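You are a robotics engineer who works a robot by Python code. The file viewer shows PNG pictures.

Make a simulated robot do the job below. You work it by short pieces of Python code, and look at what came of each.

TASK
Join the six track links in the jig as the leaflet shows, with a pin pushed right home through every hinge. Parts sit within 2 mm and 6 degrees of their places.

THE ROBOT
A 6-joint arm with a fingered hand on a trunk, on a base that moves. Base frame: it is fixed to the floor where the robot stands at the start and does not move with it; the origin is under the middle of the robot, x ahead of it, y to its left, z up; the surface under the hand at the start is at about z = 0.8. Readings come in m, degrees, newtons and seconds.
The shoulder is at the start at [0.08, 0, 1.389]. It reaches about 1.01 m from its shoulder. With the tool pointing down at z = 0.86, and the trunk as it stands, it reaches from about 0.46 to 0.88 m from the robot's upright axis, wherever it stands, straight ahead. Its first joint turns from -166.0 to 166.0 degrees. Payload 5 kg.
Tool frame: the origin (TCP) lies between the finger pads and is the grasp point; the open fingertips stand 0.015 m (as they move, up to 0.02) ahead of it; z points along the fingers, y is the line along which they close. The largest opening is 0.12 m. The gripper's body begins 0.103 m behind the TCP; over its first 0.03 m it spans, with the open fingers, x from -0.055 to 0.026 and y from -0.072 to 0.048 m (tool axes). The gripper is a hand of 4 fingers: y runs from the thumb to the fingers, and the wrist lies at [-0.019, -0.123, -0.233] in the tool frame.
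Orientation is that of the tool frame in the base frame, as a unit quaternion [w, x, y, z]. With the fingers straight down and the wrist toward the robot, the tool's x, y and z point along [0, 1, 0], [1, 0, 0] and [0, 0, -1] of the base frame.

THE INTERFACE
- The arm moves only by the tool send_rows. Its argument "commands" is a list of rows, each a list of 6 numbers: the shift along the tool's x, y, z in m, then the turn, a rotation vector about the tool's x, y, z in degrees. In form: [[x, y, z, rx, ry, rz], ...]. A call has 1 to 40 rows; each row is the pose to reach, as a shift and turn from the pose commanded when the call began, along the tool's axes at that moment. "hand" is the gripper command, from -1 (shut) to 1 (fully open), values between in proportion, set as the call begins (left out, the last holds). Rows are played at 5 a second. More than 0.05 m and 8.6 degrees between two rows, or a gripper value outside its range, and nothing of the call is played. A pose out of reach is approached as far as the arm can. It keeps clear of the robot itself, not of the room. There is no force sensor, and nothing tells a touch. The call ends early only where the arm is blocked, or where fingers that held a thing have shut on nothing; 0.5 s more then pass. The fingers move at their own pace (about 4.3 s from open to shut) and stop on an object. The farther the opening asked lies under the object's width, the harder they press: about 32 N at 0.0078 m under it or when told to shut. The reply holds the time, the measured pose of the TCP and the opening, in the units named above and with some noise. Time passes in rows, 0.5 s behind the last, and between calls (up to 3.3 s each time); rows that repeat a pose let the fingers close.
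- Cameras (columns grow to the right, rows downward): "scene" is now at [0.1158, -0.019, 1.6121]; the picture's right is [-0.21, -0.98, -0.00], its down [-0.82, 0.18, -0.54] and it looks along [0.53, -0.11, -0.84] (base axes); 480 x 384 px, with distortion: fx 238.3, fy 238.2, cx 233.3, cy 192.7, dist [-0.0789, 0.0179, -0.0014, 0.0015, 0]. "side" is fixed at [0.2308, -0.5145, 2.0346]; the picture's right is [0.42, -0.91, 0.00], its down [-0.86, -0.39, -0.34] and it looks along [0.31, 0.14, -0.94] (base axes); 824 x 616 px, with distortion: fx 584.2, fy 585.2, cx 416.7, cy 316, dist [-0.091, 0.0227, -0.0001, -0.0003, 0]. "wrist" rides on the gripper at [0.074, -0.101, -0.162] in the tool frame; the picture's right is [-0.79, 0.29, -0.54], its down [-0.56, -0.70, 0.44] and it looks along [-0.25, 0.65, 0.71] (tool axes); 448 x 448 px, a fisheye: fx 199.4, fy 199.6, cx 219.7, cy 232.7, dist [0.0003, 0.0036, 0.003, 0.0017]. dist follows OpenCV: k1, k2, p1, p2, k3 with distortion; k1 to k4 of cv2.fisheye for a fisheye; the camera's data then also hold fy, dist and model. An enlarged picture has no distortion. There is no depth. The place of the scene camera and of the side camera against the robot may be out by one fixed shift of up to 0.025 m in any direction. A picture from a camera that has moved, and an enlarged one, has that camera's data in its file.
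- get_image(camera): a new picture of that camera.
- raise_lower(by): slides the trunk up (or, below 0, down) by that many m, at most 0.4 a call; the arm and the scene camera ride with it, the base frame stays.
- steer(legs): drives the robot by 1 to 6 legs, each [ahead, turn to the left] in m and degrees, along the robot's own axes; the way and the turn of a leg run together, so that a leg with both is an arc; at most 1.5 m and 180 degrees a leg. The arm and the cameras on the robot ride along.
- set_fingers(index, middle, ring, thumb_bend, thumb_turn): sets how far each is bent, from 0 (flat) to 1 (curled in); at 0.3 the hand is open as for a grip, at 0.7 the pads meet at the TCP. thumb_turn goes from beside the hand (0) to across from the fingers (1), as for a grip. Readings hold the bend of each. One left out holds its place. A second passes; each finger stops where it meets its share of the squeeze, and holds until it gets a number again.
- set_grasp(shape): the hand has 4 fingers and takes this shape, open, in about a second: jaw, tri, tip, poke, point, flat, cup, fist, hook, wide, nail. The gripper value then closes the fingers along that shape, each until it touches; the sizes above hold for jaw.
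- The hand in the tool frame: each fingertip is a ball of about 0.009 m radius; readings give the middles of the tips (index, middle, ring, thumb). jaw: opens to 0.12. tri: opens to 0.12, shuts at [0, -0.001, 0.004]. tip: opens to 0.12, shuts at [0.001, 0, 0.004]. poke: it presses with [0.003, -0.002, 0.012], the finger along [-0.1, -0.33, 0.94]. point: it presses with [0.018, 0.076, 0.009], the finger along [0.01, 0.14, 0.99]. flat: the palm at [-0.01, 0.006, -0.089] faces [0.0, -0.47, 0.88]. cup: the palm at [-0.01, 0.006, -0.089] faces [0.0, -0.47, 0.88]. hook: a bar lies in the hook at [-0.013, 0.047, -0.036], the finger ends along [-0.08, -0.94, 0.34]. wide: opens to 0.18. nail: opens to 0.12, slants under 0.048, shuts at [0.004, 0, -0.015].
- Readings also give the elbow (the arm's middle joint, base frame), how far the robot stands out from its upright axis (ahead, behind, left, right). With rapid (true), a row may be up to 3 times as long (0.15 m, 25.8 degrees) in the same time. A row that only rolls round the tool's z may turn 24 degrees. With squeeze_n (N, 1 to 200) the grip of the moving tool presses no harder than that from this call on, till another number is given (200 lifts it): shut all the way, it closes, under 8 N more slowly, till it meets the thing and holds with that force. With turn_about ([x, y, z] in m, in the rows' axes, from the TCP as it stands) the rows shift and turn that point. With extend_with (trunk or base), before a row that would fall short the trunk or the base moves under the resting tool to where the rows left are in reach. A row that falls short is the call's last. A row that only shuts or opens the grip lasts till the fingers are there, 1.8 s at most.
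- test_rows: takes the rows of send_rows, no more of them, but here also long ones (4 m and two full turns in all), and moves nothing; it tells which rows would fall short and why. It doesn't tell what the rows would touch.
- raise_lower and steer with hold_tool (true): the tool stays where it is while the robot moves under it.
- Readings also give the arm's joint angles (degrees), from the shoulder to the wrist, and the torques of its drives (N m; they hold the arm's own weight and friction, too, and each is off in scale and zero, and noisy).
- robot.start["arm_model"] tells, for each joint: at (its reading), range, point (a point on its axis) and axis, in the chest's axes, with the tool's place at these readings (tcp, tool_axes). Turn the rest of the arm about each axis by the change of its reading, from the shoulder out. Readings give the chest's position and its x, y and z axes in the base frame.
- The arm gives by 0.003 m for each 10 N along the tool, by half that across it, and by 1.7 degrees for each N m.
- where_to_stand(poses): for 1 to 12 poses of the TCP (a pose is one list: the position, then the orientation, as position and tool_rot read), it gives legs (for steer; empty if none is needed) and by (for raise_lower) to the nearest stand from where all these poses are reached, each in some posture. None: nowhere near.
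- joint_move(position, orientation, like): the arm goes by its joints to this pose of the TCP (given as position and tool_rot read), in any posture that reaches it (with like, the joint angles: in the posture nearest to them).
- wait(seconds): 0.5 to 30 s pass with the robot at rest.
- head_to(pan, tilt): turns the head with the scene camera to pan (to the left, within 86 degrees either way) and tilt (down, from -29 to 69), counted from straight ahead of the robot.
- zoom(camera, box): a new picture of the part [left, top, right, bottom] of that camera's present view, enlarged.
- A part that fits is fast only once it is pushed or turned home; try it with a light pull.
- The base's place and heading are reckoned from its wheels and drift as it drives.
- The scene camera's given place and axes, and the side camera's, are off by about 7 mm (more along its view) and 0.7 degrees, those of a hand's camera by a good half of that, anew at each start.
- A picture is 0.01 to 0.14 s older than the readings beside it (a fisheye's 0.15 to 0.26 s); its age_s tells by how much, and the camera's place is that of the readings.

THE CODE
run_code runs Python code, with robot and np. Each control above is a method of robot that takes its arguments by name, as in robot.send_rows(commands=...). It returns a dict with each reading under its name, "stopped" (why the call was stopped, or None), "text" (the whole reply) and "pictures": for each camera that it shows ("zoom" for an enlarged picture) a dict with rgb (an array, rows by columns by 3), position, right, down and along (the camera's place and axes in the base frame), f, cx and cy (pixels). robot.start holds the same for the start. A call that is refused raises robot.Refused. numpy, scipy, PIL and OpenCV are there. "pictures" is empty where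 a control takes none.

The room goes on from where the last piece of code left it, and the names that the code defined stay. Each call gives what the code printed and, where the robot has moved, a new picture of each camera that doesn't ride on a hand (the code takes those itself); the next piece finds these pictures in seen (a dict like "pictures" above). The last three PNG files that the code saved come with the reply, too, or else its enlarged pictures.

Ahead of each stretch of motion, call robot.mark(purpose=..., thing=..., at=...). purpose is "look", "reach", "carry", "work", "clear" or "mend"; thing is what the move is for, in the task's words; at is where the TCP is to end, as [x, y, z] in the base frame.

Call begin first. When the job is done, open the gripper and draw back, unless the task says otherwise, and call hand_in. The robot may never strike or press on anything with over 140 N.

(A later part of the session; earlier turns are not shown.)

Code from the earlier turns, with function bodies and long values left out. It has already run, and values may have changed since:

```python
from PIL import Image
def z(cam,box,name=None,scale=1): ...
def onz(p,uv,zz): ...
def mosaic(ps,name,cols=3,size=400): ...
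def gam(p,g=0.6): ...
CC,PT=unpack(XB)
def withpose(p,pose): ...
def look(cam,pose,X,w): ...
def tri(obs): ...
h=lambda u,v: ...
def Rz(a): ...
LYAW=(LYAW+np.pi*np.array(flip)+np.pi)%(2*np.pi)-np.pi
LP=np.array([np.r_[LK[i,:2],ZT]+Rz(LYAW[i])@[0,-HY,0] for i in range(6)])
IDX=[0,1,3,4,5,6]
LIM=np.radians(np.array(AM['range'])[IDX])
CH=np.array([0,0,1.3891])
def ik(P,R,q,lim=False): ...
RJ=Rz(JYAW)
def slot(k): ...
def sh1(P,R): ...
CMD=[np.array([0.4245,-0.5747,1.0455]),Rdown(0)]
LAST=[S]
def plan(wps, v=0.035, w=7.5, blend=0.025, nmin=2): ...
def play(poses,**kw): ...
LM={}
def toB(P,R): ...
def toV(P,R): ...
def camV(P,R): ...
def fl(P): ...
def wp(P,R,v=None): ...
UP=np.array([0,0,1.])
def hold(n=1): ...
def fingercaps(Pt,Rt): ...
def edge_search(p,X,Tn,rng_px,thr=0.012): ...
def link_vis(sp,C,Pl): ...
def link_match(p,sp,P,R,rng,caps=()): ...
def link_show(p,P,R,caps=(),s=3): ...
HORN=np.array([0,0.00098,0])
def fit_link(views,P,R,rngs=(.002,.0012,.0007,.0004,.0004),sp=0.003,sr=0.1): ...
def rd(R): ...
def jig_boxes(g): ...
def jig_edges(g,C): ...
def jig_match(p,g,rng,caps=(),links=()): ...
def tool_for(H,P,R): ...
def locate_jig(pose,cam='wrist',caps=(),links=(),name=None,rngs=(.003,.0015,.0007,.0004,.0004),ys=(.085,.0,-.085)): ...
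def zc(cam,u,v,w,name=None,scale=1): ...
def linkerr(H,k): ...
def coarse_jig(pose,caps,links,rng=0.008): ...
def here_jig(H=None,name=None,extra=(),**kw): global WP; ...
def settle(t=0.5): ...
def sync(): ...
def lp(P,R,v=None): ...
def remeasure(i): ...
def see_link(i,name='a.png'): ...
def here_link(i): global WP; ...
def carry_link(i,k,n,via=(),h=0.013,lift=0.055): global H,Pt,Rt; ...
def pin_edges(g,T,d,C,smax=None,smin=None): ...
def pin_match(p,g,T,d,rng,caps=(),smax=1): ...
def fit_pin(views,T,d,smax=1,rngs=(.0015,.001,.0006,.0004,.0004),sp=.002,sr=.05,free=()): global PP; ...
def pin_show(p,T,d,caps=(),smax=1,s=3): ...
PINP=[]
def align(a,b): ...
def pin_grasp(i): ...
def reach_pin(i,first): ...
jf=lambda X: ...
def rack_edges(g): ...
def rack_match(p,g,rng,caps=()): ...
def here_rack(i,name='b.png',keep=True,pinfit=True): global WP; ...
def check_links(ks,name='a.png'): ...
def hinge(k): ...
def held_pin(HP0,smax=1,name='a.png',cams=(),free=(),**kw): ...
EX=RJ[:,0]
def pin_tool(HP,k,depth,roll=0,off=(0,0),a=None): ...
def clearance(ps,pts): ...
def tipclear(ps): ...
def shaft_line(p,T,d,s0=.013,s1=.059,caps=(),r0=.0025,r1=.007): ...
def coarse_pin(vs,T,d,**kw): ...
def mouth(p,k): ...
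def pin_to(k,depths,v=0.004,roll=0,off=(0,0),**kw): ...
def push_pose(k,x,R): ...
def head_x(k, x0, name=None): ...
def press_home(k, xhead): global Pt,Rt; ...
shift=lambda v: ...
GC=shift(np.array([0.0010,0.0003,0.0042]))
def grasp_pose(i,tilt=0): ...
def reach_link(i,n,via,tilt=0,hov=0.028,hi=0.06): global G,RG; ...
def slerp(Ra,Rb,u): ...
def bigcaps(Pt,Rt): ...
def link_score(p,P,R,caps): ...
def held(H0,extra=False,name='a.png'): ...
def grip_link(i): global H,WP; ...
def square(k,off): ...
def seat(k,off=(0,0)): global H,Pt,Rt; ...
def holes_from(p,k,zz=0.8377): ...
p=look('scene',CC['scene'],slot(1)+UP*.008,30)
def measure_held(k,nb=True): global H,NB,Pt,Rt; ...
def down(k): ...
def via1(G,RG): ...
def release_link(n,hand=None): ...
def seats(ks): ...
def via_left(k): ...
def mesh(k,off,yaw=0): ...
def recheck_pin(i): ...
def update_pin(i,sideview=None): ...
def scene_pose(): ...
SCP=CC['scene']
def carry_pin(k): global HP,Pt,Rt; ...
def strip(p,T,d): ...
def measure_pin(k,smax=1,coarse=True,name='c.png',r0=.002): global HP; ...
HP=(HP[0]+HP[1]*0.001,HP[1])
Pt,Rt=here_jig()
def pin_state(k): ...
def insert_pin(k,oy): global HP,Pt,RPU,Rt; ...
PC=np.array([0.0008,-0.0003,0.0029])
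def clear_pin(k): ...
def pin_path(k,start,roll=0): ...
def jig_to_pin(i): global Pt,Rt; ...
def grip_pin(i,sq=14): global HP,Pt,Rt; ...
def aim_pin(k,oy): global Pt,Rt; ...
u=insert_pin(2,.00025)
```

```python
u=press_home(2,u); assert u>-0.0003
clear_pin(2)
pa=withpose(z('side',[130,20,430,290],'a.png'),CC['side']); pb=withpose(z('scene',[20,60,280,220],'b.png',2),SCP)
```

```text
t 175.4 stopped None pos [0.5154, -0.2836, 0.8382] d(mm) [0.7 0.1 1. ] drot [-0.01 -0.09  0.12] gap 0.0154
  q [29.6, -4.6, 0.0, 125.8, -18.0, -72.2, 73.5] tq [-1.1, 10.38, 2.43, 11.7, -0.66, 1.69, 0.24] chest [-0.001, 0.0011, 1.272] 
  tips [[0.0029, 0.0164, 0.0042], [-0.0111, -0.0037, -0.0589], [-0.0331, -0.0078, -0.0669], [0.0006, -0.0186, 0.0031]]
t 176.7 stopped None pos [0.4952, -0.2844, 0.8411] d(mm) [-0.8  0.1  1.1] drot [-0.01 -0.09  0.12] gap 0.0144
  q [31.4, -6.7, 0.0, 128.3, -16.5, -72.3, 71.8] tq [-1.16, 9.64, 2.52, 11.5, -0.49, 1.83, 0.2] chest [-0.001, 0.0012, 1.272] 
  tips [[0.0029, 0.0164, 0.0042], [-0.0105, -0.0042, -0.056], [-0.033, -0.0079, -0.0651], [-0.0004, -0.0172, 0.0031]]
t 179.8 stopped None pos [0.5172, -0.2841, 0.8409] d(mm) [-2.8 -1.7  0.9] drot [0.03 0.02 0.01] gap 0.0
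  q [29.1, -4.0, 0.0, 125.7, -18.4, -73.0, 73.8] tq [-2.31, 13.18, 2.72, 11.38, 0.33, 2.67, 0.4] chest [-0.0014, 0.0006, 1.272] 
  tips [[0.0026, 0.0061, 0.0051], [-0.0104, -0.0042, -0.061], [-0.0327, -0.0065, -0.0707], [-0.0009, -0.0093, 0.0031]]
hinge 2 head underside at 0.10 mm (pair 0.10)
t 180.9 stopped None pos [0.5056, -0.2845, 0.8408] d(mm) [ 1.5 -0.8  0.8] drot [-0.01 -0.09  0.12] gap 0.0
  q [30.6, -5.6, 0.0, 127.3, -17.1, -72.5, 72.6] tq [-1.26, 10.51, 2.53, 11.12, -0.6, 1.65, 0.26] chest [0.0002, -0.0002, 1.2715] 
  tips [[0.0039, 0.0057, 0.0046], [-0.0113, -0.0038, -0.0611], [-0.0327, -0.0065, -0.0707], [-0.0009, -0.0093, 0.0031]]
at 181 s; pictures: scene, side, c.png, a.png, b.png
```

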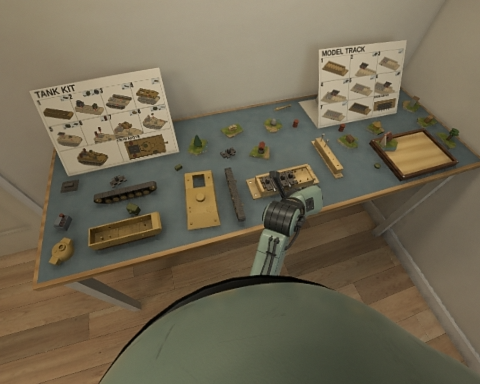

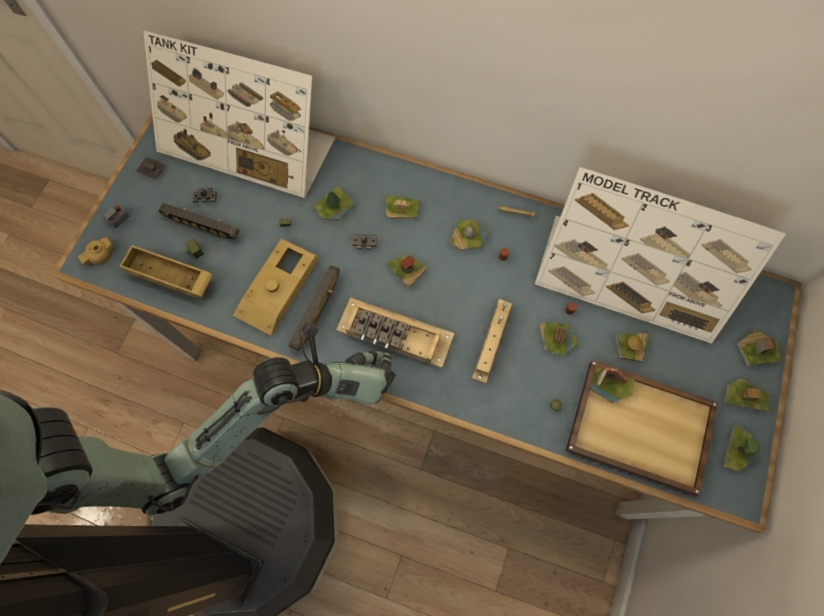

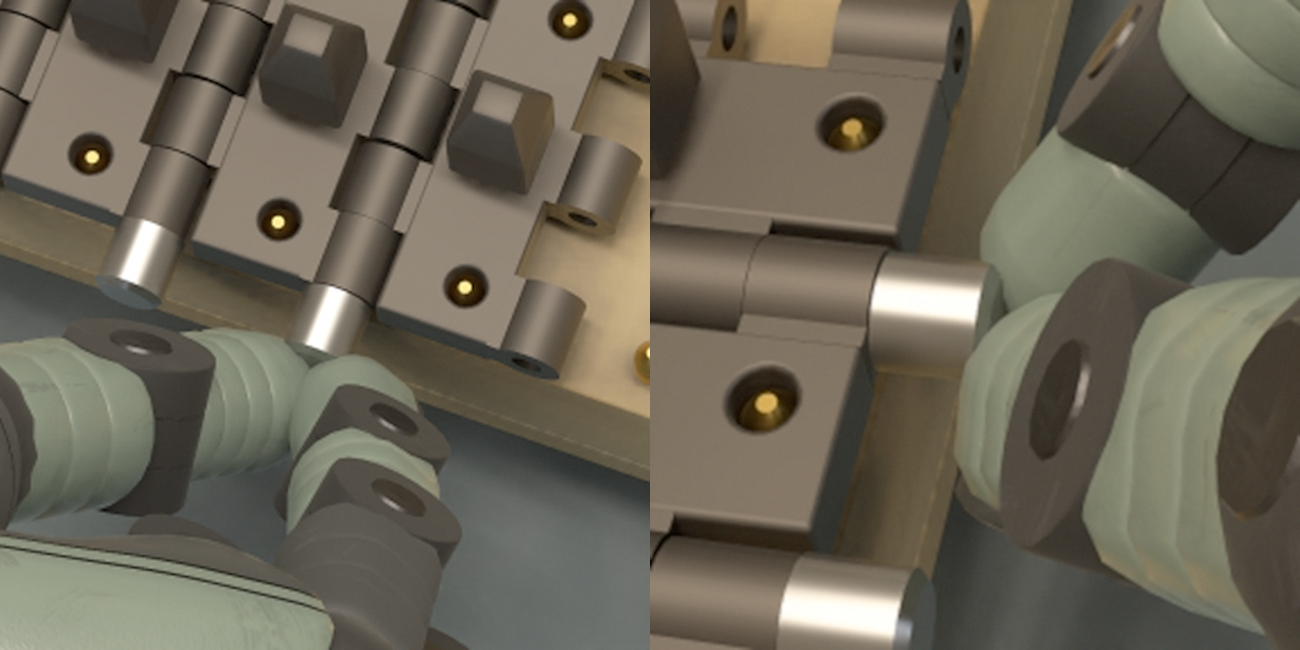

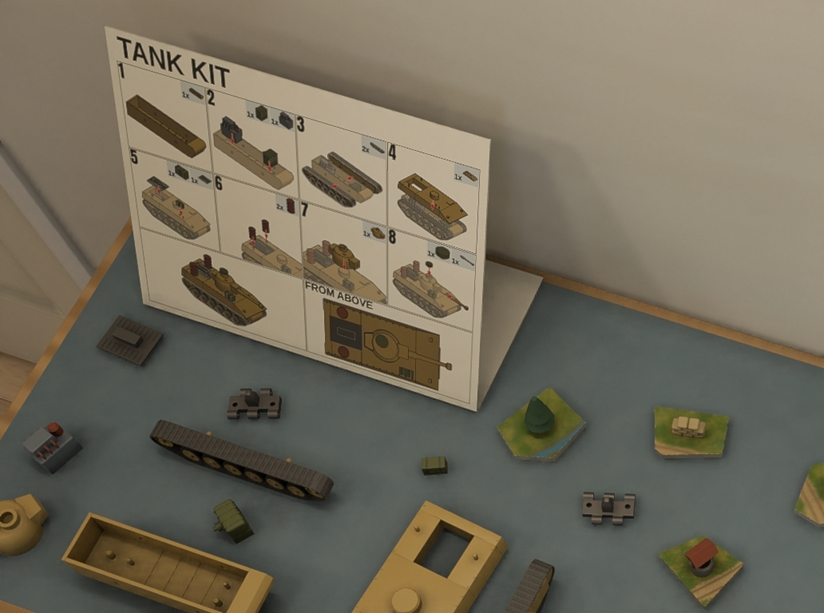

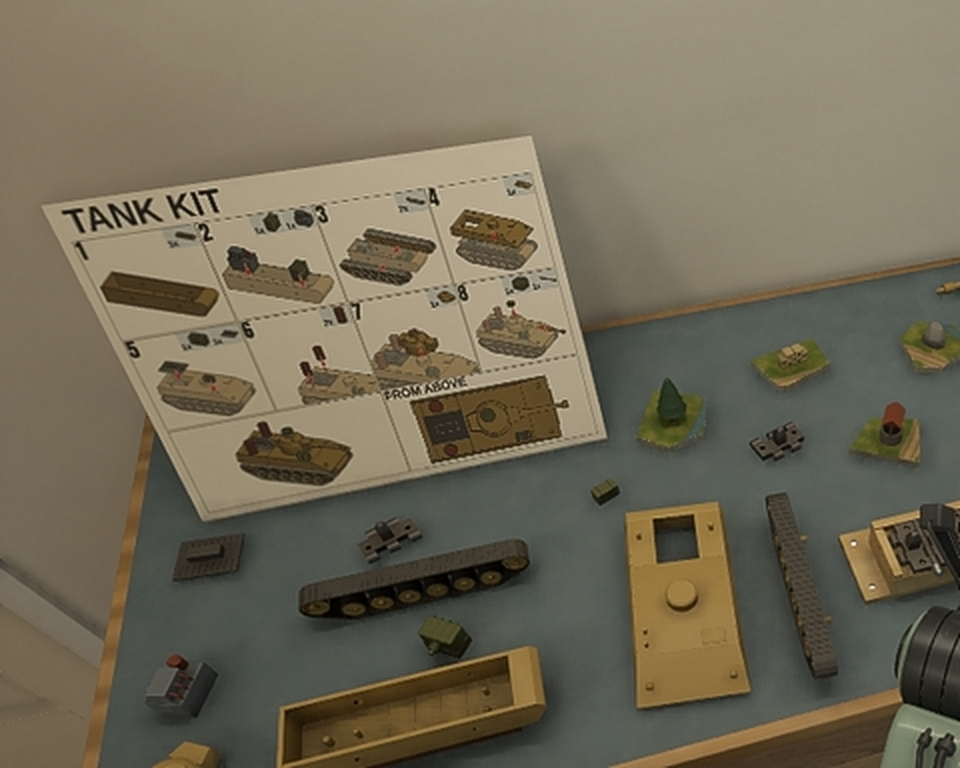

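```python
for k in range(3): head_x(k,0)
seats([0,1,2,3])
mosaic([gam(look('side',CC['side'],hinge(2)-EX*.003+RJ[:,1]*.012,48),.7),gam(look('wrist',camV(*toV(*CMD)),hinge(2)-EX*.002,30),.7)],'c.png',2,700)
for k,(a,b) in {'TL':((105,26),(42,205)),'TR':((490,139),(532,136)),'BL':((143,303),(202,520)),'BR':((476,410),(607,439)),'tree':((537,395),(669,376)),'well':((708,538),(897,402)),'trackR':((326,476),(520,539)),'peg':((289,458),None)}.items():
    if b: print(k,*tri([(pa,np.array(a)),(pb,np.array(h(*b)))]))
for i,t in((0,0),(0,8),(2,-25),(2,-30)):
    G,RG=grasp_pose(i,t); print(i,t,'cam',camV(G,RG)[0],sh1(G+UP*0.118,RG),sh1(G+UP*0.19,RG))
```

```text
hinge 0 head underside at 0.35 mm (pair 0.30)
hinge 1 head underside at 0.35 mm (pair 0.25)
hinge 2 head underside at 0.35 mm (pair 0.25)
slot 0 hole-peg mm [[0.38, 0.09000000000000001], [0.35, 0.1]]
slot 1 hole-peg mm [[0.39, 0.43], [0.37, 0.41000000000000003]]
slot 2 hole-peg mm [[0.37, 0.4], [0.35000000000000003, 0.44]]
slot 3 hole-peg mm [[0.08, 0.26], [0.04, 0.18]]
TL [0.9153 0.4972 1.0628] [0.1, 0.1]
TR [0.9505 0.0799 1.0617] [0.7, 0.4]
BL [0.7656 0.4855 0.8045] [0.2, 0.1]
BR [0.8018 0.0694 0.7988] [1.2, 0.6]
tree [ 0.8148 -0.0107  0.8652] [0.5, 0.2]
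well [ 0.7414 -0.2455  0.8527] [2.3, 1.1]
trackR [0.6469 0.1589 0.8387] [0.1, 0.0]
0 0 cam [0.7318 0.4226 0.9849] [[-36, 52, 45, -37, -102, 95]] [[-36, 53, 54, -39, -110, 88]]
0 8 cam [0.7095 0.4125 0.9936] [[-36, 45, 58, -39, -101, 96]] [[-36, 47, 65, -40, -109, 90]]
2 -25 cam [ 0.6585 -0.2651  0.9373] [[22, 54, 39, 43, -102, -136]] [[22, 54, 50, 45, -110, -128]]
2 -30 cam [ 0.649  -0.2688  0.9246] [[23, 50, 45, 46, -101, -138]] [[23, 51, 55, 49, -109, -129]]
at 181 s; pictures: c.png
```

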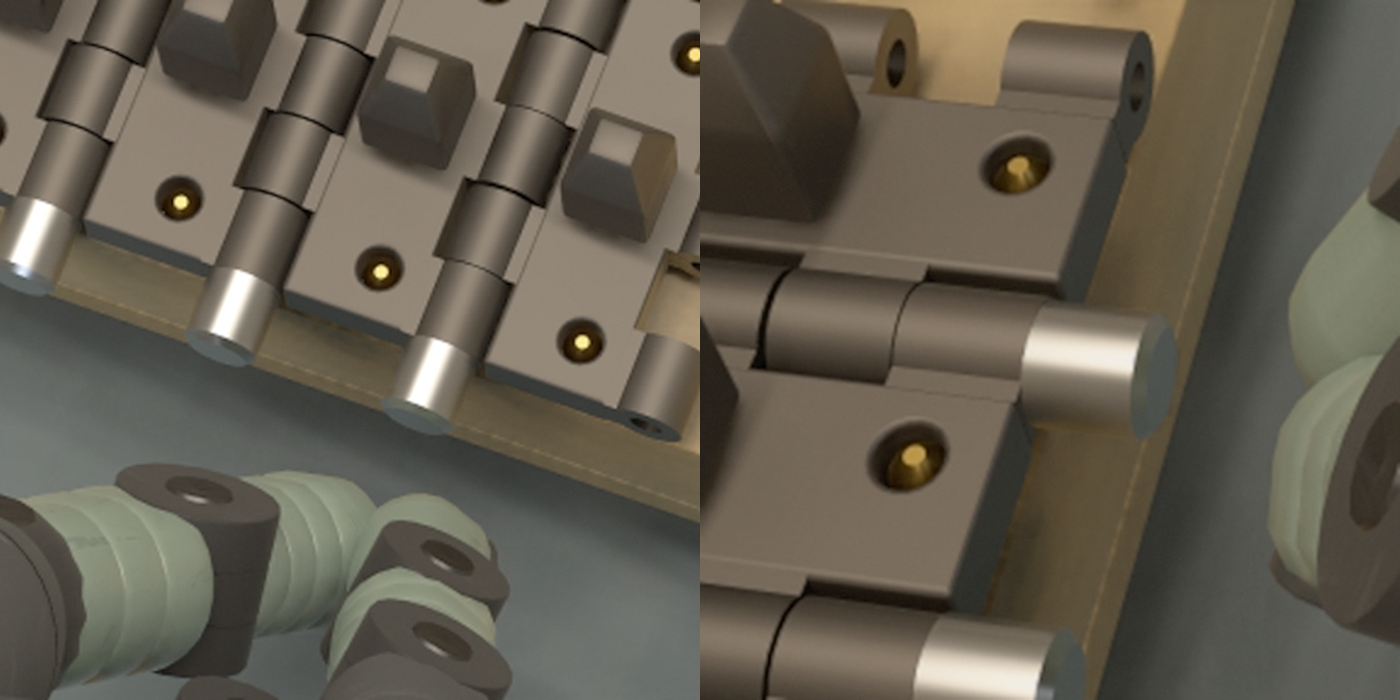

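```python
import inspect
r=robot.get_image(camera='side'); Image.fromarray(r['pictures']['side']['rgb']).resize((1236,924)).save('a.png')
r=robot.get_image(camera='scene'); Image.fromarray(r['pictures']['scene']['rgb']).resize((960,768)).save('b.png')
print(r['text'])
```

```text
taken
at 181 s; pictures: a.png, b.png
```

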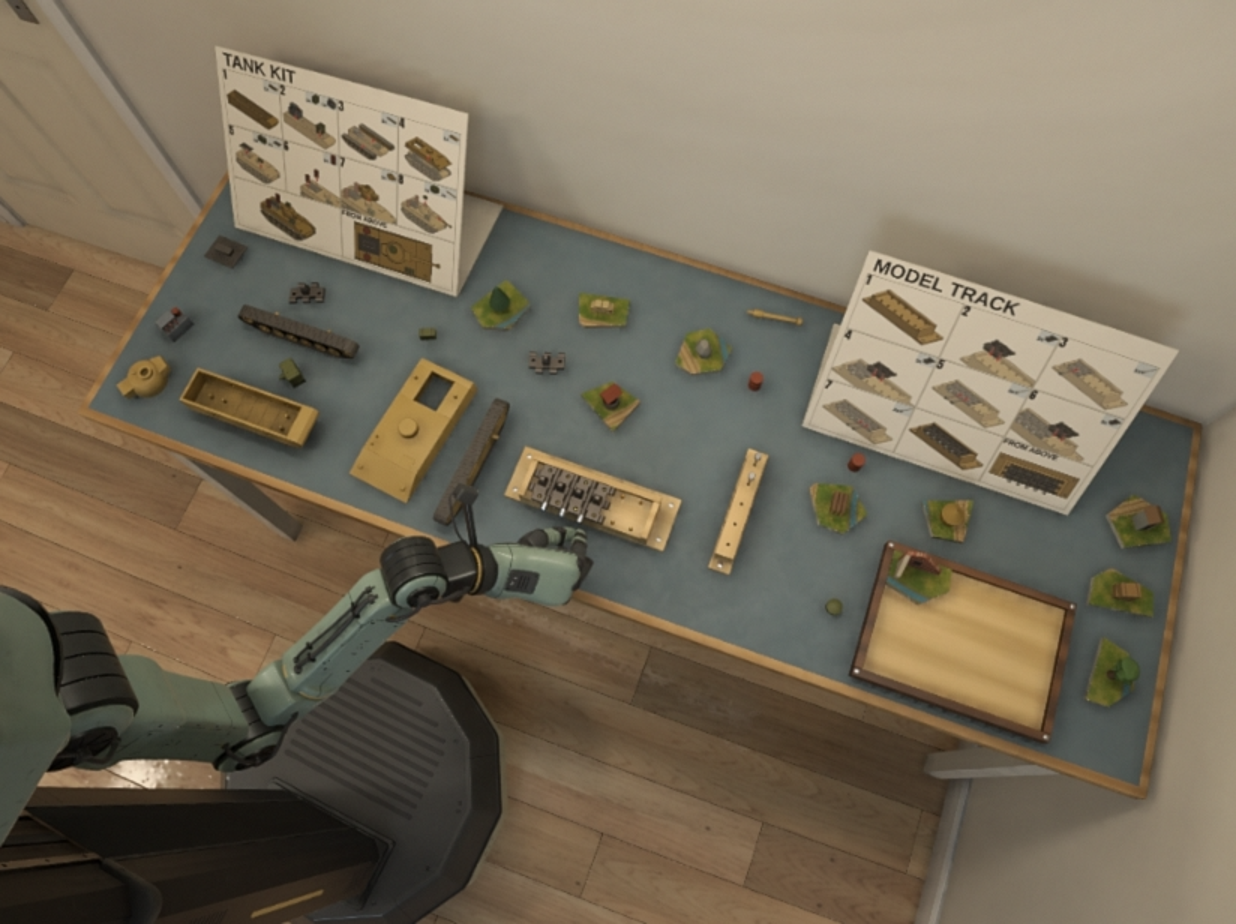

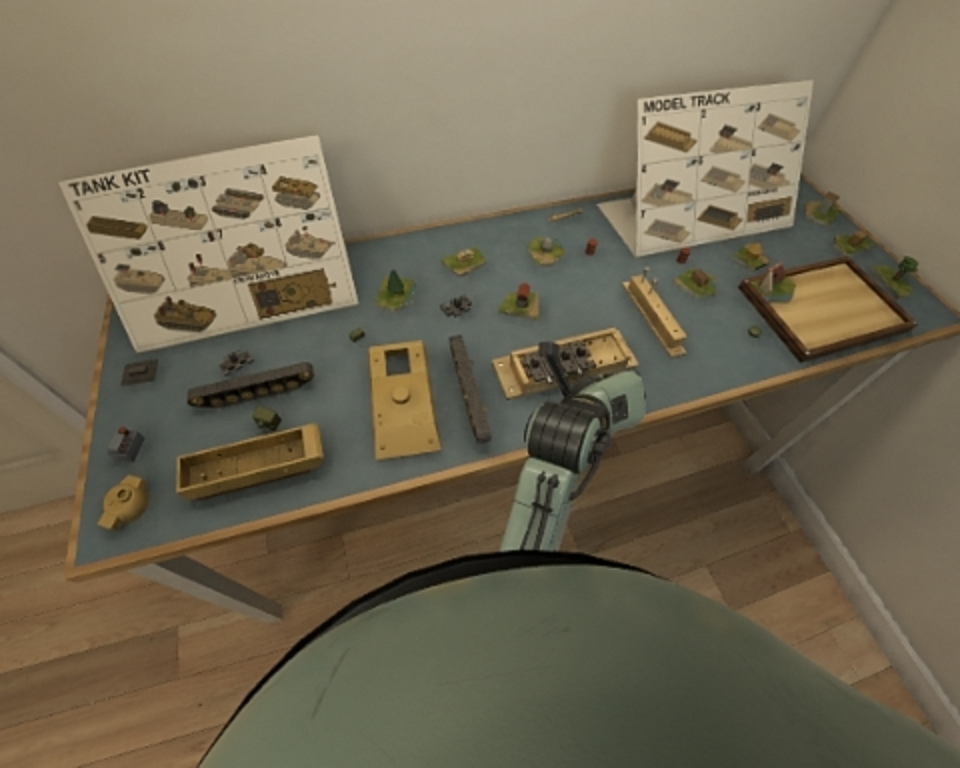

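```python
print(HORN,GC,np.degrees(LYAW),[slot(k) for k in range(6)])
print({k:v for k,v in LAST[0].items() if k not in('pictures',)})
remeasure(0);remeasure(2)
mosaic([gam(look('side',CC['side'],LP[0],50),.7),gam(look('side',CC['side'],LP[2],50),.7),gam(look('side',CC['side'],slot(4),80),.7),gam(look('side',CC['side'],LP[0],160),.7)],'a.png',2,600)
```

```text
[0.    0.001 0.   ] [ 0.0011 -0.001   0.0042] [ -64.5813   83.3828  112.0536   -0.2426  -73.4929 -157.3596] [array([ 0.5618, -0.2134,  0.83  ]), array([ 0.5641, -0.2413,  0.83  ]), array([ 0.5663, -0.2692,  0.83  ]), array([ 0.5685, -0.2971,  0.83  ]), array([ 0.5708, -0.3251,  0.83  ]), array([ 0.573, -0.353,  0.83 ])]
{'stopped': None, 'text': "time_s: 180.9\nposition: [0.5056, -0.2845, 0.8408]\ntool_rot: [0.004, 0.941, -0.014, 0.338]\nfinger_gap: 0.0\nshape: tip\nbend: [0.69, 0.96, 0.98, 0.7, 1.0]\nfingertips: [[0.0039, 0.0057, 0.0046], [-0.0113, -0.0038, -0.0611], [-0.0327, -0.0065, -0.0707], [-0.0009, -0.0093, 0.0031]]\njoint angles: [30.6, -5.6, 0.0, 127.3, -17.1, -72.5, 72.6]\njoint torques: [-1.26, 10.51, 2.53, 11.12, -0.6, 1.65, 0.26]\nelbow: [0.0788, 0.0026, 0.8645]\njoints allow a turn about the tool's z of: [50.0, -170.0]\ntrunk travel left (down, up): [-0.548, 0.292]\nrobot x, y, heading: [-0.0005, 0.0067, -0.2]\nstands out: [0.524, 0.296, 0.338, 0.338]\nchest position: [0.0002, -0.0002, 1.2715]\nchest axes: [[1.0, 0.0002, -0.0001], [-0.0002, 1.0, 0.0001], [0.0001, -0.0001, 1.0]]\nhead pan, tilt: [-12.3, 57.2]", 'time_s': 180.9, 'position': [0.5056, -0.2845, 0.8408], 'tool_rot': [0.004, 0.941, -0.014, 0.338], 'finger_gap': 0.0, 'shape': 'tip', 'bend': [0.69, 0.96, 0.98, 0.7, 1.0], 'fingertips': [[0.0039, 0.0057, 0.0046], [-0.0113, -0.0038, -0.0611], [-0.0327, -0.0065, -0.0707], [-0.0009, -0.0093, 0.0031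]], 'joint angles': [30.6, -5.6, 0.0, 127.3, -17.1, -72.5, 72.6], 'joint torques': [-1.26, 10.51, 2.53, 11.12, -0.6, 1.65, 0.26], 'elbow': [0.0788, 0.0026, 0.8645], "joints allow a turn about the tool's z of": [50.0, -170.0], 'trunk travel left (down, up)': [-0.548, 0.292], 'robot x, y, heading': [-0.0005, 0.0067, -0.2], 'stands out': [0.524, 0.296, 0.338, 0.338], 'chest position': [0.0002, -0.0002, 1.2715], 'chest axes': [[1.0, 0.0002, -0.0001], [-0.0002, 1.0, 0.0001], [0.0001, -0.0001, 1.0]], 'head pan, tilt': [-12.3, 57.2]}
link 0 [(True, array([0.01, 0.  , 0.  ])), (True, array([ 0.02, -0.01,  0.  ]))]
link 2 [(True, array([-0.04, -0.01,  0.  ])), (True, array([-0.01, -0.01,  0.  ]))]
at 181 s; pictures: a.png
```

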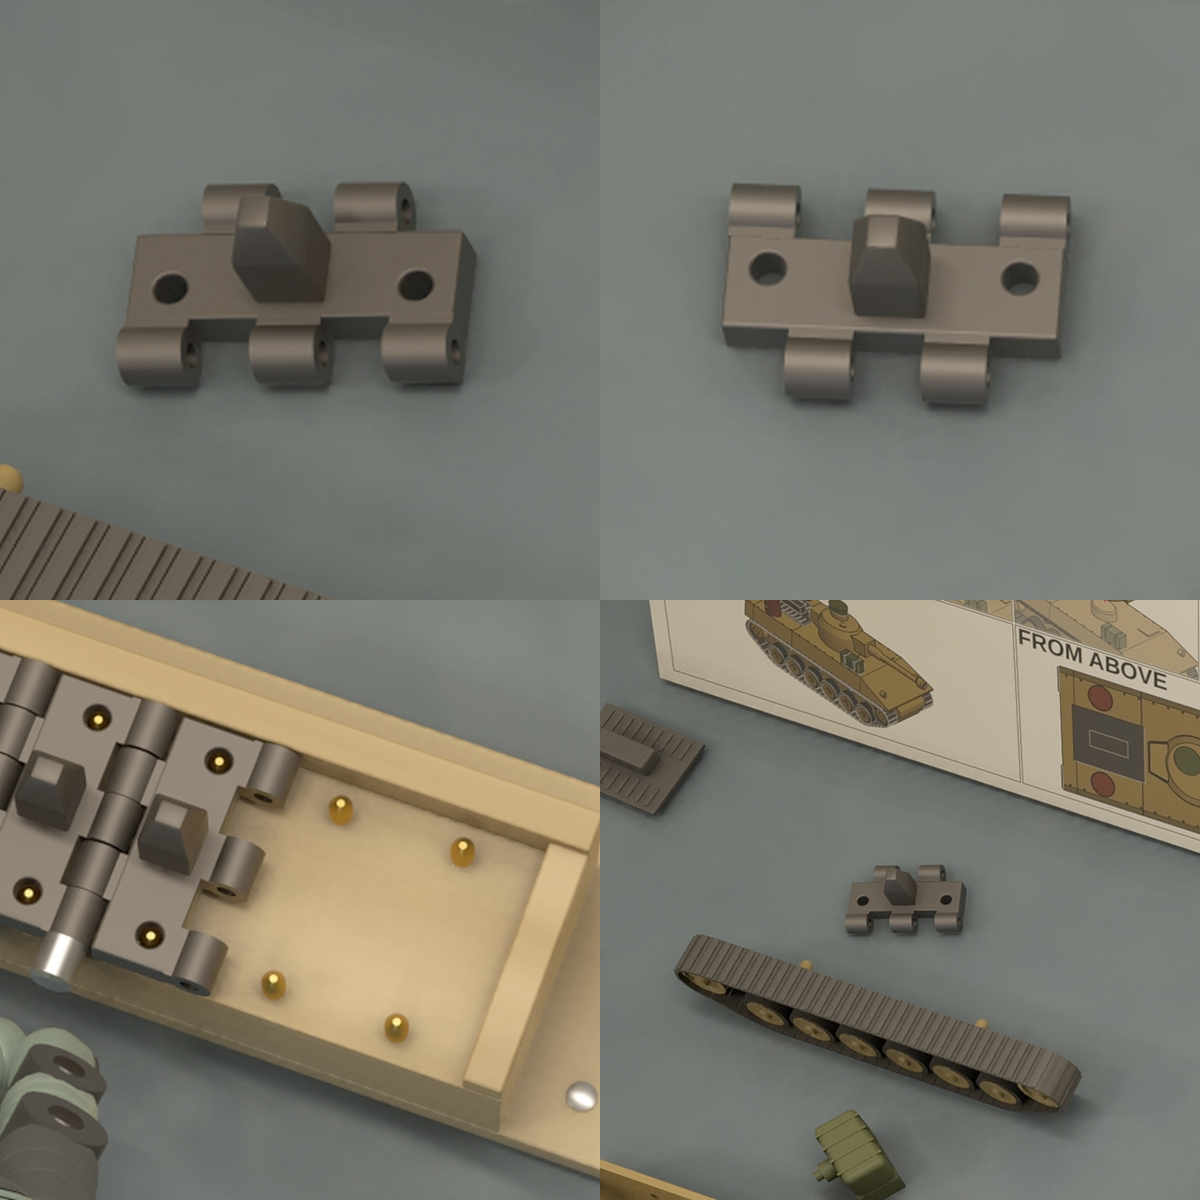

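```python
reach_link(0,5,lambda G,RG:[(CMD[0]+np.array([0.0,0.025,0.058]),slerp(CMD[1],RG,.12),0.025)],tilt=0,hi=0.07)
p=robot.get_image(camera='wrist')['pictures']['wrist']; Image.fromarray(p['rgb']).resize((896,896)).save('b.png')
remeasure(0)
```

```text
link 0 [(True, array([ 0.01, -0.  ,  0.  ])), (True, array([ 0.02, -0.01,  0.  ]))]
test 25 would fall short: row 15, 16, 17, 18, 19, 20 (row 15: joint 5 at its end (1 is at the shoulder); short by 0.023 m and 2.0 degrees; another posture of the arm reaches the last pose; with extend_with the robot looks for a place from which the rows are in reach)
fingertips at the last pose, as now bent (base frame): [[0.705, 0.3, 0.846], [0.687, 0.302, 0.913], [0.666, 0.296, 0.922], [0.694, 0.311, 0.848]]
Traceback (most recent call last):
  File "code83", line 1, in <module>
    reach_link(0,5,lambda G,RG:[(CMD[0]+np.array([0.0,0.025,0.058]),slerp(CMD[1],RG,.12),0.025)],tilt=0,hi=0.07)
    ~~~~~~~~~~^^^^^^^^^^^^^^^^^^^^^^^^^^^^^^^^^^^^^^^^^^^^^^^^^^^^^^^^^^^^^^^^^^^^^^^^^^^^^^^^^^^^^^^^^^^^^^^^^^
  File "code57", line 16, in reach_link
    ps=plan(via(G,RG)+[wp(G+UP*hi,RG),wp(G+UP*hov,RG,0.016)]); r=test(ps); assert 'every row' in r['text']
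                                                                                  ^^^^^^^^^^^^^^^^^^^^^^^^
AssertionError
at 181 s; pictures: scene, side, 859_zoom.png
```

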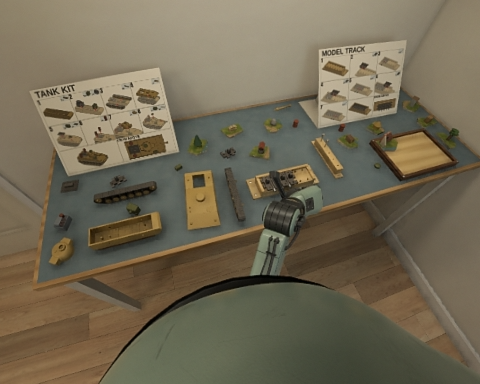

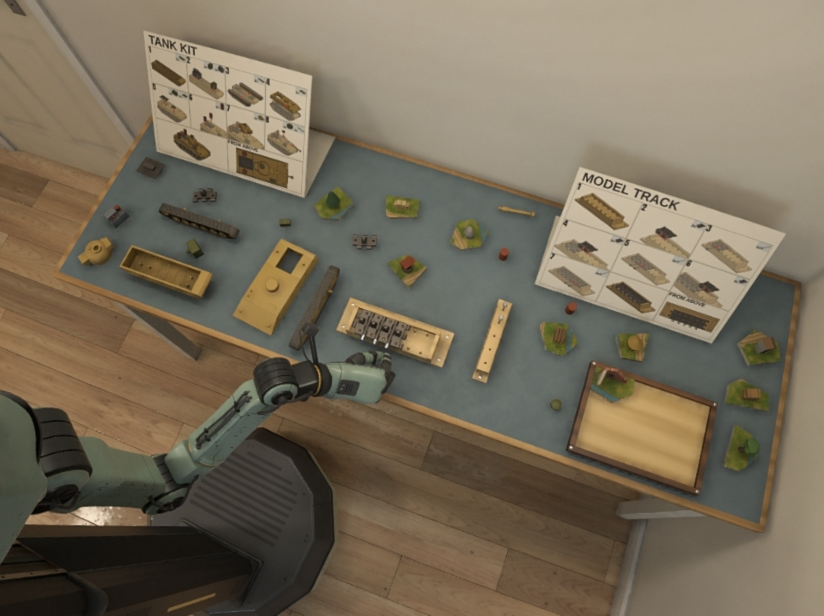

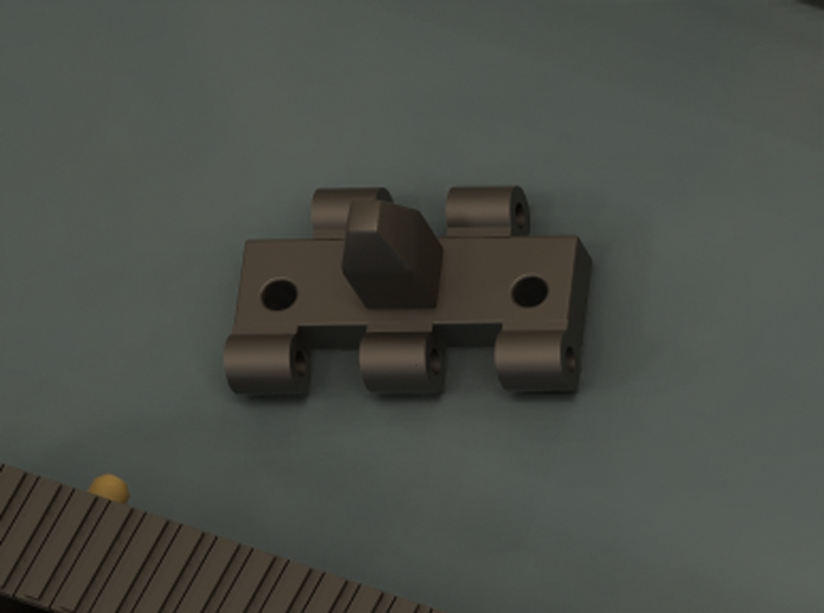

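```python
print(np.degrees(LIM).round(),IDX,CH)
CH[:]=LAST[0]['chest position']
def qnow(): return np.radians(np.array(LAST[0]['joint angles'])[IDX])
def qpath(ps,q=None,pr=True):
    q=qnow() if q is None else q; out=[]
    for P_,R_ in ps:
        q,ok=ik(P_,R_,q); out.append(q)
        if pr: print(np.round(P_,3),np.degrees(q).round(),ok,'margin',np.degrees(np.minimum(q-LIM[:,0],LIM[:,1]-q)).min().round(1))
    return np.array(out)
G,RG=grasp_pose(0,0)
ps=plan([(CMD[0]+np.array([0.0,0.025,0.058]),slerp(CMD[1],RG,.12),0.025),wp(G+UP*.07,RG),wp(G+UP*.028,RG,0.016),wp(G,RG)])
qs=qpath(ps)
```

```text
[[-164.  164.]
 [ -66.  124.]
 [   2.  147.]
 [-164.  164.]
 [-115.  115.]
 [-172.  172.]] [0, 1, 3, 4, 5, 6] [0.     0.     1.3891]
[ 0.504 -0.281  0.846] [ 30.  -5. 128. -17. -74.  72.] True margin 18.7
[ 0.504 -0.274  0.863] [ 29.  -4. 131. -18. -79.  70.] True margin 16.3
[ 0.505 -0.262  0.884] [ 27.  -2. 134. -19. -85.  68.] True margin 13.5
[ 0.51  -0.241  0.896] [ 23.  -0. 135. -21. -89.  67.] True margin 11.9
[ 0.521 -0.21   0.898] [ 17.   1. 135. -26. -93.  68.] True margin 11.8
[ 0.532 -0.177  0.897] [ 11.   2. 134. -30. -97.  70.] True margin 12.6
[ 0.544 -0.144  0.897] [   5.    4.  133.  -33. -100.   71.] True margin 13.9
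[ 0.555 -0.111  0.897] [  -0.    6.  131.  -37. -103.   72.] True margin 11.9
[ 0.567 -0.078  0.896] [  -5.    8.  129.  -39. -106.   72.] True margin 9.0
[ 0.578 -0.045  0.896] [ -10.   11.  126.  -42. -109.   73.] True margin 6.4
[ 0.589 -0.012  0.896] [ -14.   14.  122.  -43. -111.   73.] True margin 4.1
[0.601 0.021 0.895] [ -18.   17.  118.  -45. -113.   74.] True margin 2.2
[0.612 0.054 0.895] [ -21.   20.  113.  -46. -114.   75.] True margin 0.6
[0.624 0.087 0.895] [ -24.   24.  108.  -46. -116.   75.] True margin -0.6
[0.635 0.12  0.894] [ -26.   27.  102.  -46. -116.   76.] True margin -1.4
[0.647 0.153 0.894] [ -29.   31.   96.  -46. -117.   78.] True margin -1.8
[0.658 0.186 0.894] [ -31.   35.   89.  -45. -117.   79.] True margin -1.8
[0.67  0.219 0.893] [ -33.   39.   82.  -44. -116.   81.] True margin -1.3
[0.681 0.252 0.893] [ -34.   44.   73.  -42. -115.   83.] True margin -0.1
[0.692 0.283 0.892] [ -36.   49.   63.  -40. -113.   86.] True margin 1.9
[0.698 0.3   0.884] [ -36.   52.   55.  -39. -111.   88.] True margin 4.3
[0.699 0.303 0.87 ] [ -37.   52.   53.  -39. -109.   90.] True margin 6.1
[0.699 0.303 0.85 ] [ -37.   52.   51.  -38. -107.   92.] True margin 8.3
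[0.699 0.303 0.831] [ -37.   51.   48.  -38. -104.   94.] True margin 10.5
[0.699 0.303 0.823] [ -37.   51.   47.  -37. -103.   95.] True margin 11.7
at 181 s; pictures: none, as the robot has not moved
```

```python
import types
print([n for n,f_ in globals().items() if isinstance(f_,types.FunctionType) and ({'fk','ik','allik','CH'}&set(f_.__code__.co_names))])
def marg(qs): return np.degrees(np.minimum(qs-LIM[:,0],LIM[:,1]-qs)).min(1).round()
keep=[CMD[0].copy(),CMD[1].copy()]
for tl in(0,8):
    CMD[0],CMD[1]=keep[0].copy(),keep[1].copy()
    G,RG=grasp_pose(0,tl); a=CMD[0]+np.array([0.0,0.025,0.058]); b=toB(G+UP*.07,RG)[0]
    ps=plan([(a,slerp(CMD[1],RG,.05),0.025),(a+(b-a)*.72,slerp(CMD[1],RG,.55)),wp(G+UP*.07,RG),wp(G+UP*.028,RG,0.016),wp(G,RG)])
    qs=qpath(ps,pr=False); print(tl,'out',marg(qs))
    CMD[0],CMD[1]=ps[-1]; Hh=(RG.T@(LP[0]-G),RG.T@Rz(LYAW[0])); GP,RP=tool_for(Hh,slot(4),RJ)
    ps=plan([(CMD[0]+UP*.072,CMD[1],.02),wp(GP+UP*0.046+RJ[:,1]*0.008,RP),wp(GP+UP*0.032-RJ[:,1]*0.006,RP),wp(GP+UP*.012,RP,0.008)])
    qs=qpath(ps,qs[-1],pr=False); print(tl,'back',marg(qs))
CMD[0],CMD[1]=keep
```

```text
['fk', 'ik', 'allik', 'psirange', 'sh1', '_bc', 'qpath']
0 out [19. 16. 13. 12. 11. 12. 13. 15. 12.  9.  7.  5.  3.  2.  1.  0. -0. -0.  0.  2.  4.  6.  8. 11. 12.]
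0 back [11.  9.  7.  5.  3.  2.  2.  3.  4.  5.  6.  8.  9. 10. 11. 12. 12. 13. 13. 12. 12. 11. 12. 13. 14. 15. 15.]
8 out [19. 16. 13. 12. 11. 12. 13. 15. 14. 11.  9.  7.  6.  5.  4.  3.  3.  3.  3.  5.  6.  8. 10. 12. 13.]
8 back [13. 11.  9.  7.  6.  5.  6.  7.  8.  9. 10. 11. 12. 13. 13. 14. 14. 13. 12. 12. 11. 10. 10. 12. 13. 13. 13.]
at 181 s; pictures: none, as the robot has not moved
```

```python
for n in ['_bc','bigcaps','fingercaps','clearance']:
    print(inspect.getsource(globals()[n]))
pz=look('side',CC['side'],LP[0],160); pc=look('scene',SCP if 'SCP' in globals() and not isinstance(SCP,list) else scene_pose() or SCP,LP[0],160) if False else None
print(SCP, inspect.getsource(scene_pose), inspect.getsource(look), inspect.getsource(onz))
```

```text
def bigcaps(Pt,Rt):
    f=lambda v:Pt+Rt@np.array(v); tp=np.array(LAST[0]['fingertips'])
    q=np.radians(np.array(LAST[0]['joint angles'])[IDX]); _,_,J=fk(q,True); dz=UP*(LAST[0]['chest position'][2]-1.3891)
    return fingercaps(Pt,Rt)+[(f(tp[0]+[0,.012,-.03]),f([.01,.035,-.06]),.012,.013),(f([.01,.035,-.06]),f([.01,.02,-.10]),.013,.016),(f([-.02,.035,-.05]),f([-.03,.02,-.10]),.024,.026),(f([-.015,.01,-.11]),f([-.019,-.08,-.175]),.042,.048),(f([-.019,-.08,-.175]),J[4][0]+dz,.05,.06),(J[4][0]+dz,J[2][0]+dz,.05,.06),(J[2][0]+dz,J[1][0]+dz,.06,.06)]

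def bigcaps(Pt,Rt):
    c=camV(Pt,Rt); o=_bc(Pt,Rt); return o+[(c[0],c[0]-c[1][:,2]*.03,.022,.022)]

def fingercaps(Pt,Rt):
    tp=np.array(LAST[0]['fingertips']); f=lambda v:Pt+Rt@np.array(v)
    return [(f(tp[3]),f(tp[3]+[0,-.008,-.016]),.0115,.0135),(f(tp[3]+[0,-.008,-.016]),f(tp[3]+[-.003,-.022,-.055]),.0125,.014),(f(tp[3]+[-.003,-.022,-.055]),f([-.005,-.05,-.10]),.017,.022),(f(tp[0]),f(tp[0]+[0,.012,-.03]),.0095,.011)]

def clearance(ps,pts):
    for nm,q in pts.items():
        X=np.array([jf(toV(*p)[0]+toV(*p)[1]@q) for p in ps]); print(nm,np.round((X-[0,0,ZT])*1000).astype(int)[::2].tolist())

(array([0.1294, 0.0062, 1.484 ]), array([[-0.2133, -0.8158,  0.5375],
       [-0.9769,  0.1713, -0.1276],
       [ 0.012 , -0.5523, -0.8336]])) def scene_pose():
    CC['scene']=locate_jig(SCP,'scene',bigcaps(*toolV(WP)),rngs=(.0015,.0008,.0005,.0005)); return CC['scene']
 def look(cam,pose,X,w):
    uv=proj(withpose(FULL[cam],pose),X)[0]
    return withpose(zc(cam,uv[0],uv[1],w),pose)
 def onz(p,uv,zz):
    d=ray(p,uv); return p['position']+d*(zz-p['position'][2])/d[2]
at 181 s; pictures: 862_zoom.png
```

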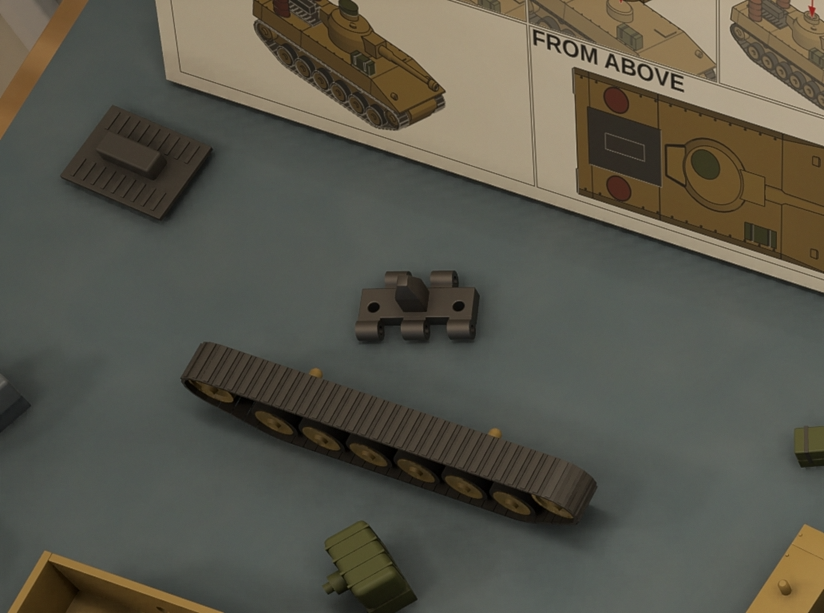

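```python
CH[:]=[0,0,1.3891]
def qpath(ps,q=None,pr=False):
    q=qnow() if q is None else q; out=[]; dz_=UP*(LAST[0]['chest position'][2]-1.3891)
    for P_,R_ in ps:
        q,ok=ik(P_-dz_,R_,q); out.append(q)
        if pr or not ok: print(np.round(P_,3),np.degrees(q).round(),ok)
    return np.array(out)
def via0(G,RG):
    a=CMD[0]+np.array([0.0,0.025,0.056]); b=toB(G+UP*.066,RG)[0]
    return [(a,CMD[1],0.025),(a+(b-a)*.72,slerp(CMD[1],RG,.42))]
G,RG=grasp_pose(0,5)
ps=plan(via0(G,RG)+[wp(G+UP*.066,RG),wp(G+UP*.028,RG,0.016)]); m_=marg(qpath(ps)); print(m_)
assert m_.min()>=2
reach_link(0,5,via0,tilt=5,hi=0.066)
p=robot.get_image(camera='wrist')['pictures']['wrist']; Image.fromarray(p['rgb']).resize((896,896)).save('b.png')
remeasure(0)
```

```text
[19. 16. 13. 12. 12. 12. 13. 15. 15. 12. 10.  8.  7.  6.  5.  4.  3.  3.  3.  4.  6.  7.  9.  9.]
link 0 [(True, array([0.01, 0.  , 0.  ])), (True, array([ 0.02, -0.  ,  0.  ]))]
test 24 every row is in reach
fingertips at the last pose, as now bent (base frame): [[0.705, 0.3, 0.846], [0.682, 0.3, 0.912], [0.66, 0.293, 0.919], [0.694, 0.311, 0.848]]
t 186.2 stopped None pos [0.6976, 0.3036, 0.8517] d(mm) [-1.   0.3  1.3] drot [ 0.26 -0.04 -0.32] gap 0.0256
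  q [-36.9, 47.5, 0.0, 58.6, -38.8, -106.0, 92.9] tq [-0.66, 28.39, 2.63, 10.32, -1.33, 0.15, 0.23] chest [0.0001, -0.0, 1.2715] 
  tips [[0.0016, 0.0228, 0.0063], [-0.0109, -0.0035, -0.0551], [-0.0327, -0.0091, -0.0662], [-0.0002, -0.024, 0.0027]]
fit n 296 med 0.19 sd [0.02 0.06 0.11 0.07 0.09 0.03]
link 0 off [-0.16 -0.55 -0.16] [-0.03 -0.02  0.24]
hover err [0.16 0.55 0.16]
link 0 [(np.False_, array([0.34, 0.18, 0.  ])), (True, array([ 0.06, -0.03,  0.  ]))]
at 187 s; pictures: scene, side, a.png, b.png
```

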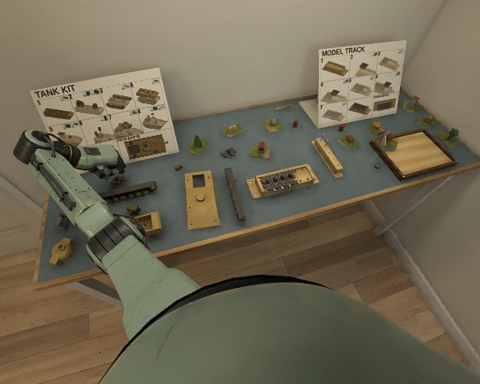

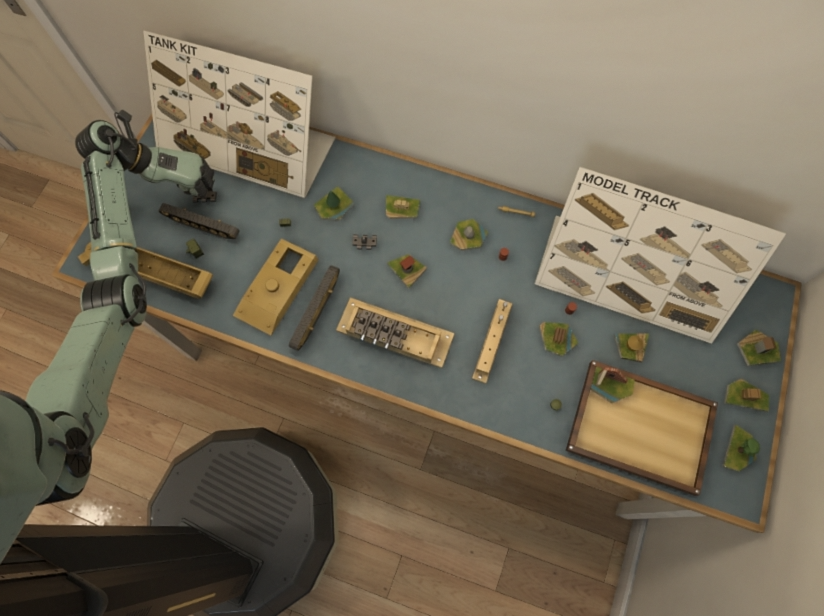

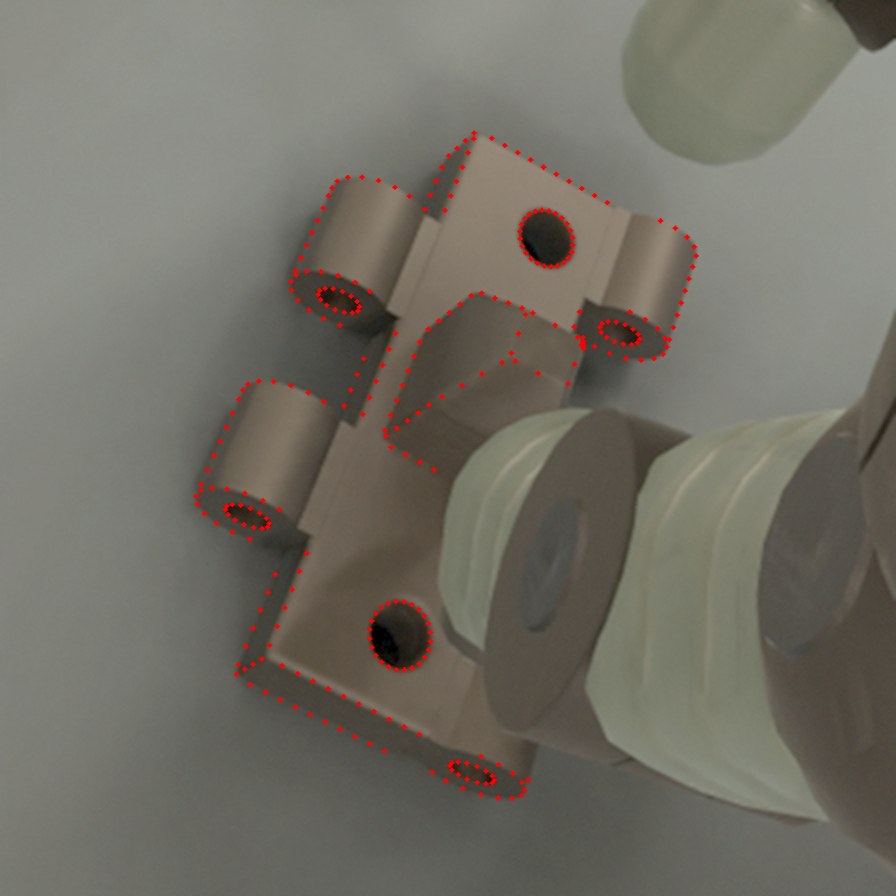

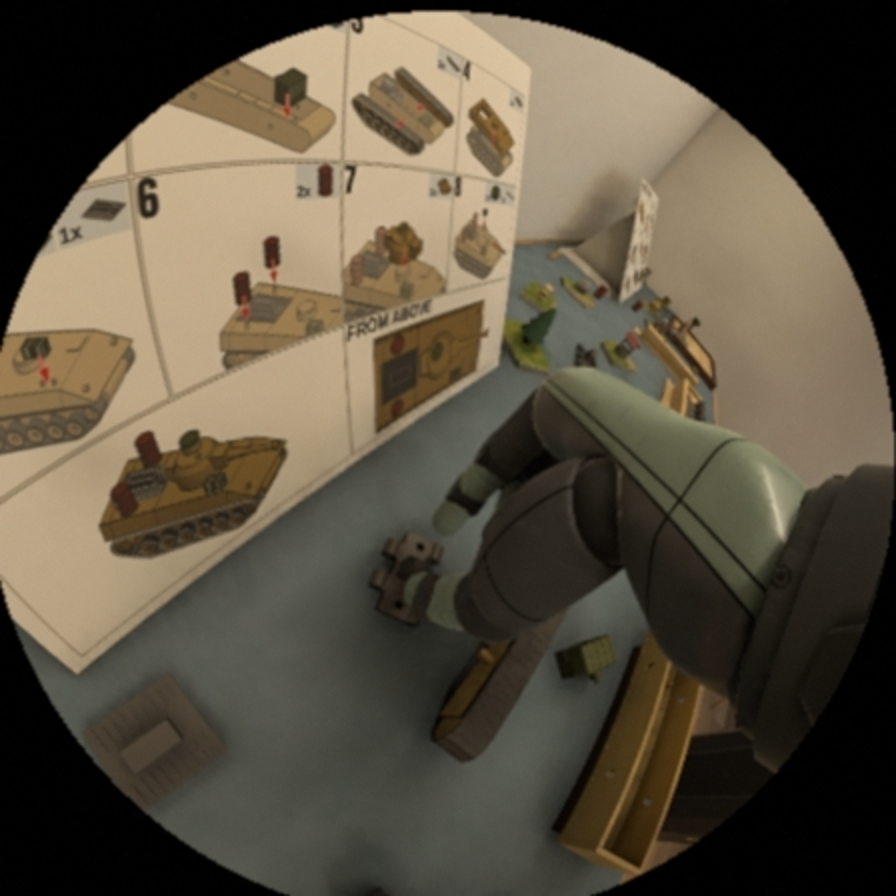

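```python
grip_link(0)
```

```text
t 188.0 stopped None pos [0.6988, 0.3021, 0.8233] d(mm) [ 0.3 -0.7  1.1] drot [ 0.26 -0.04 -0.32] gap 0.0255
  q [-36.8, 46.7, 0.0, 55.4, -38.2, -102.9, 95.4] tq [-0.83, 28.11, 2.5, 9.73, -1.18, 0.3, 0.28] chest [-0.0, 0.0001, 1.2715] 
  tips [[0.0009, 0.0232, 0.0052], [-0.0109, -0.0035, -0.0551], [-0.0327, -0.0091, -0.0662], [-0.0002, -0.024, 0.0027]]
t 189.5 stopped None pos [0.6986, 0.303, 0.8232] d(mm) [0.1 0.2 1. ] drot [ 0.26 -0.04 -0.32] gap 0.0076
  q [-36.8, 46.7, 0.0, 55.3, -38.1, -102.8, 95.5] tq [-1.0, 29.0, 2.45, 10.1, -1.33, 0.21, 0.28] chest [-0.0, -0.0, 1.2715] 
  tips [[0.0026, 0.0088, 0.0051], [-0.0115, -0.0045, -0.061], [-0.0327, -0.0086, -0.0707], [-0.0003, -0.0168, 0.0022]]
scores [31, 45, 32, 54, 52, 160, 45, 159]
fit n 218 med 0.26 sd [0.02 0.06 0.11 0.08 0.08 0.04]
in hand [-1.53 -3.24 22.38] change [-0.07 -2.25 -0.14] [ 0.82  0.1  -5.12]
at 190 s; pictures: scene, side, c.png
```

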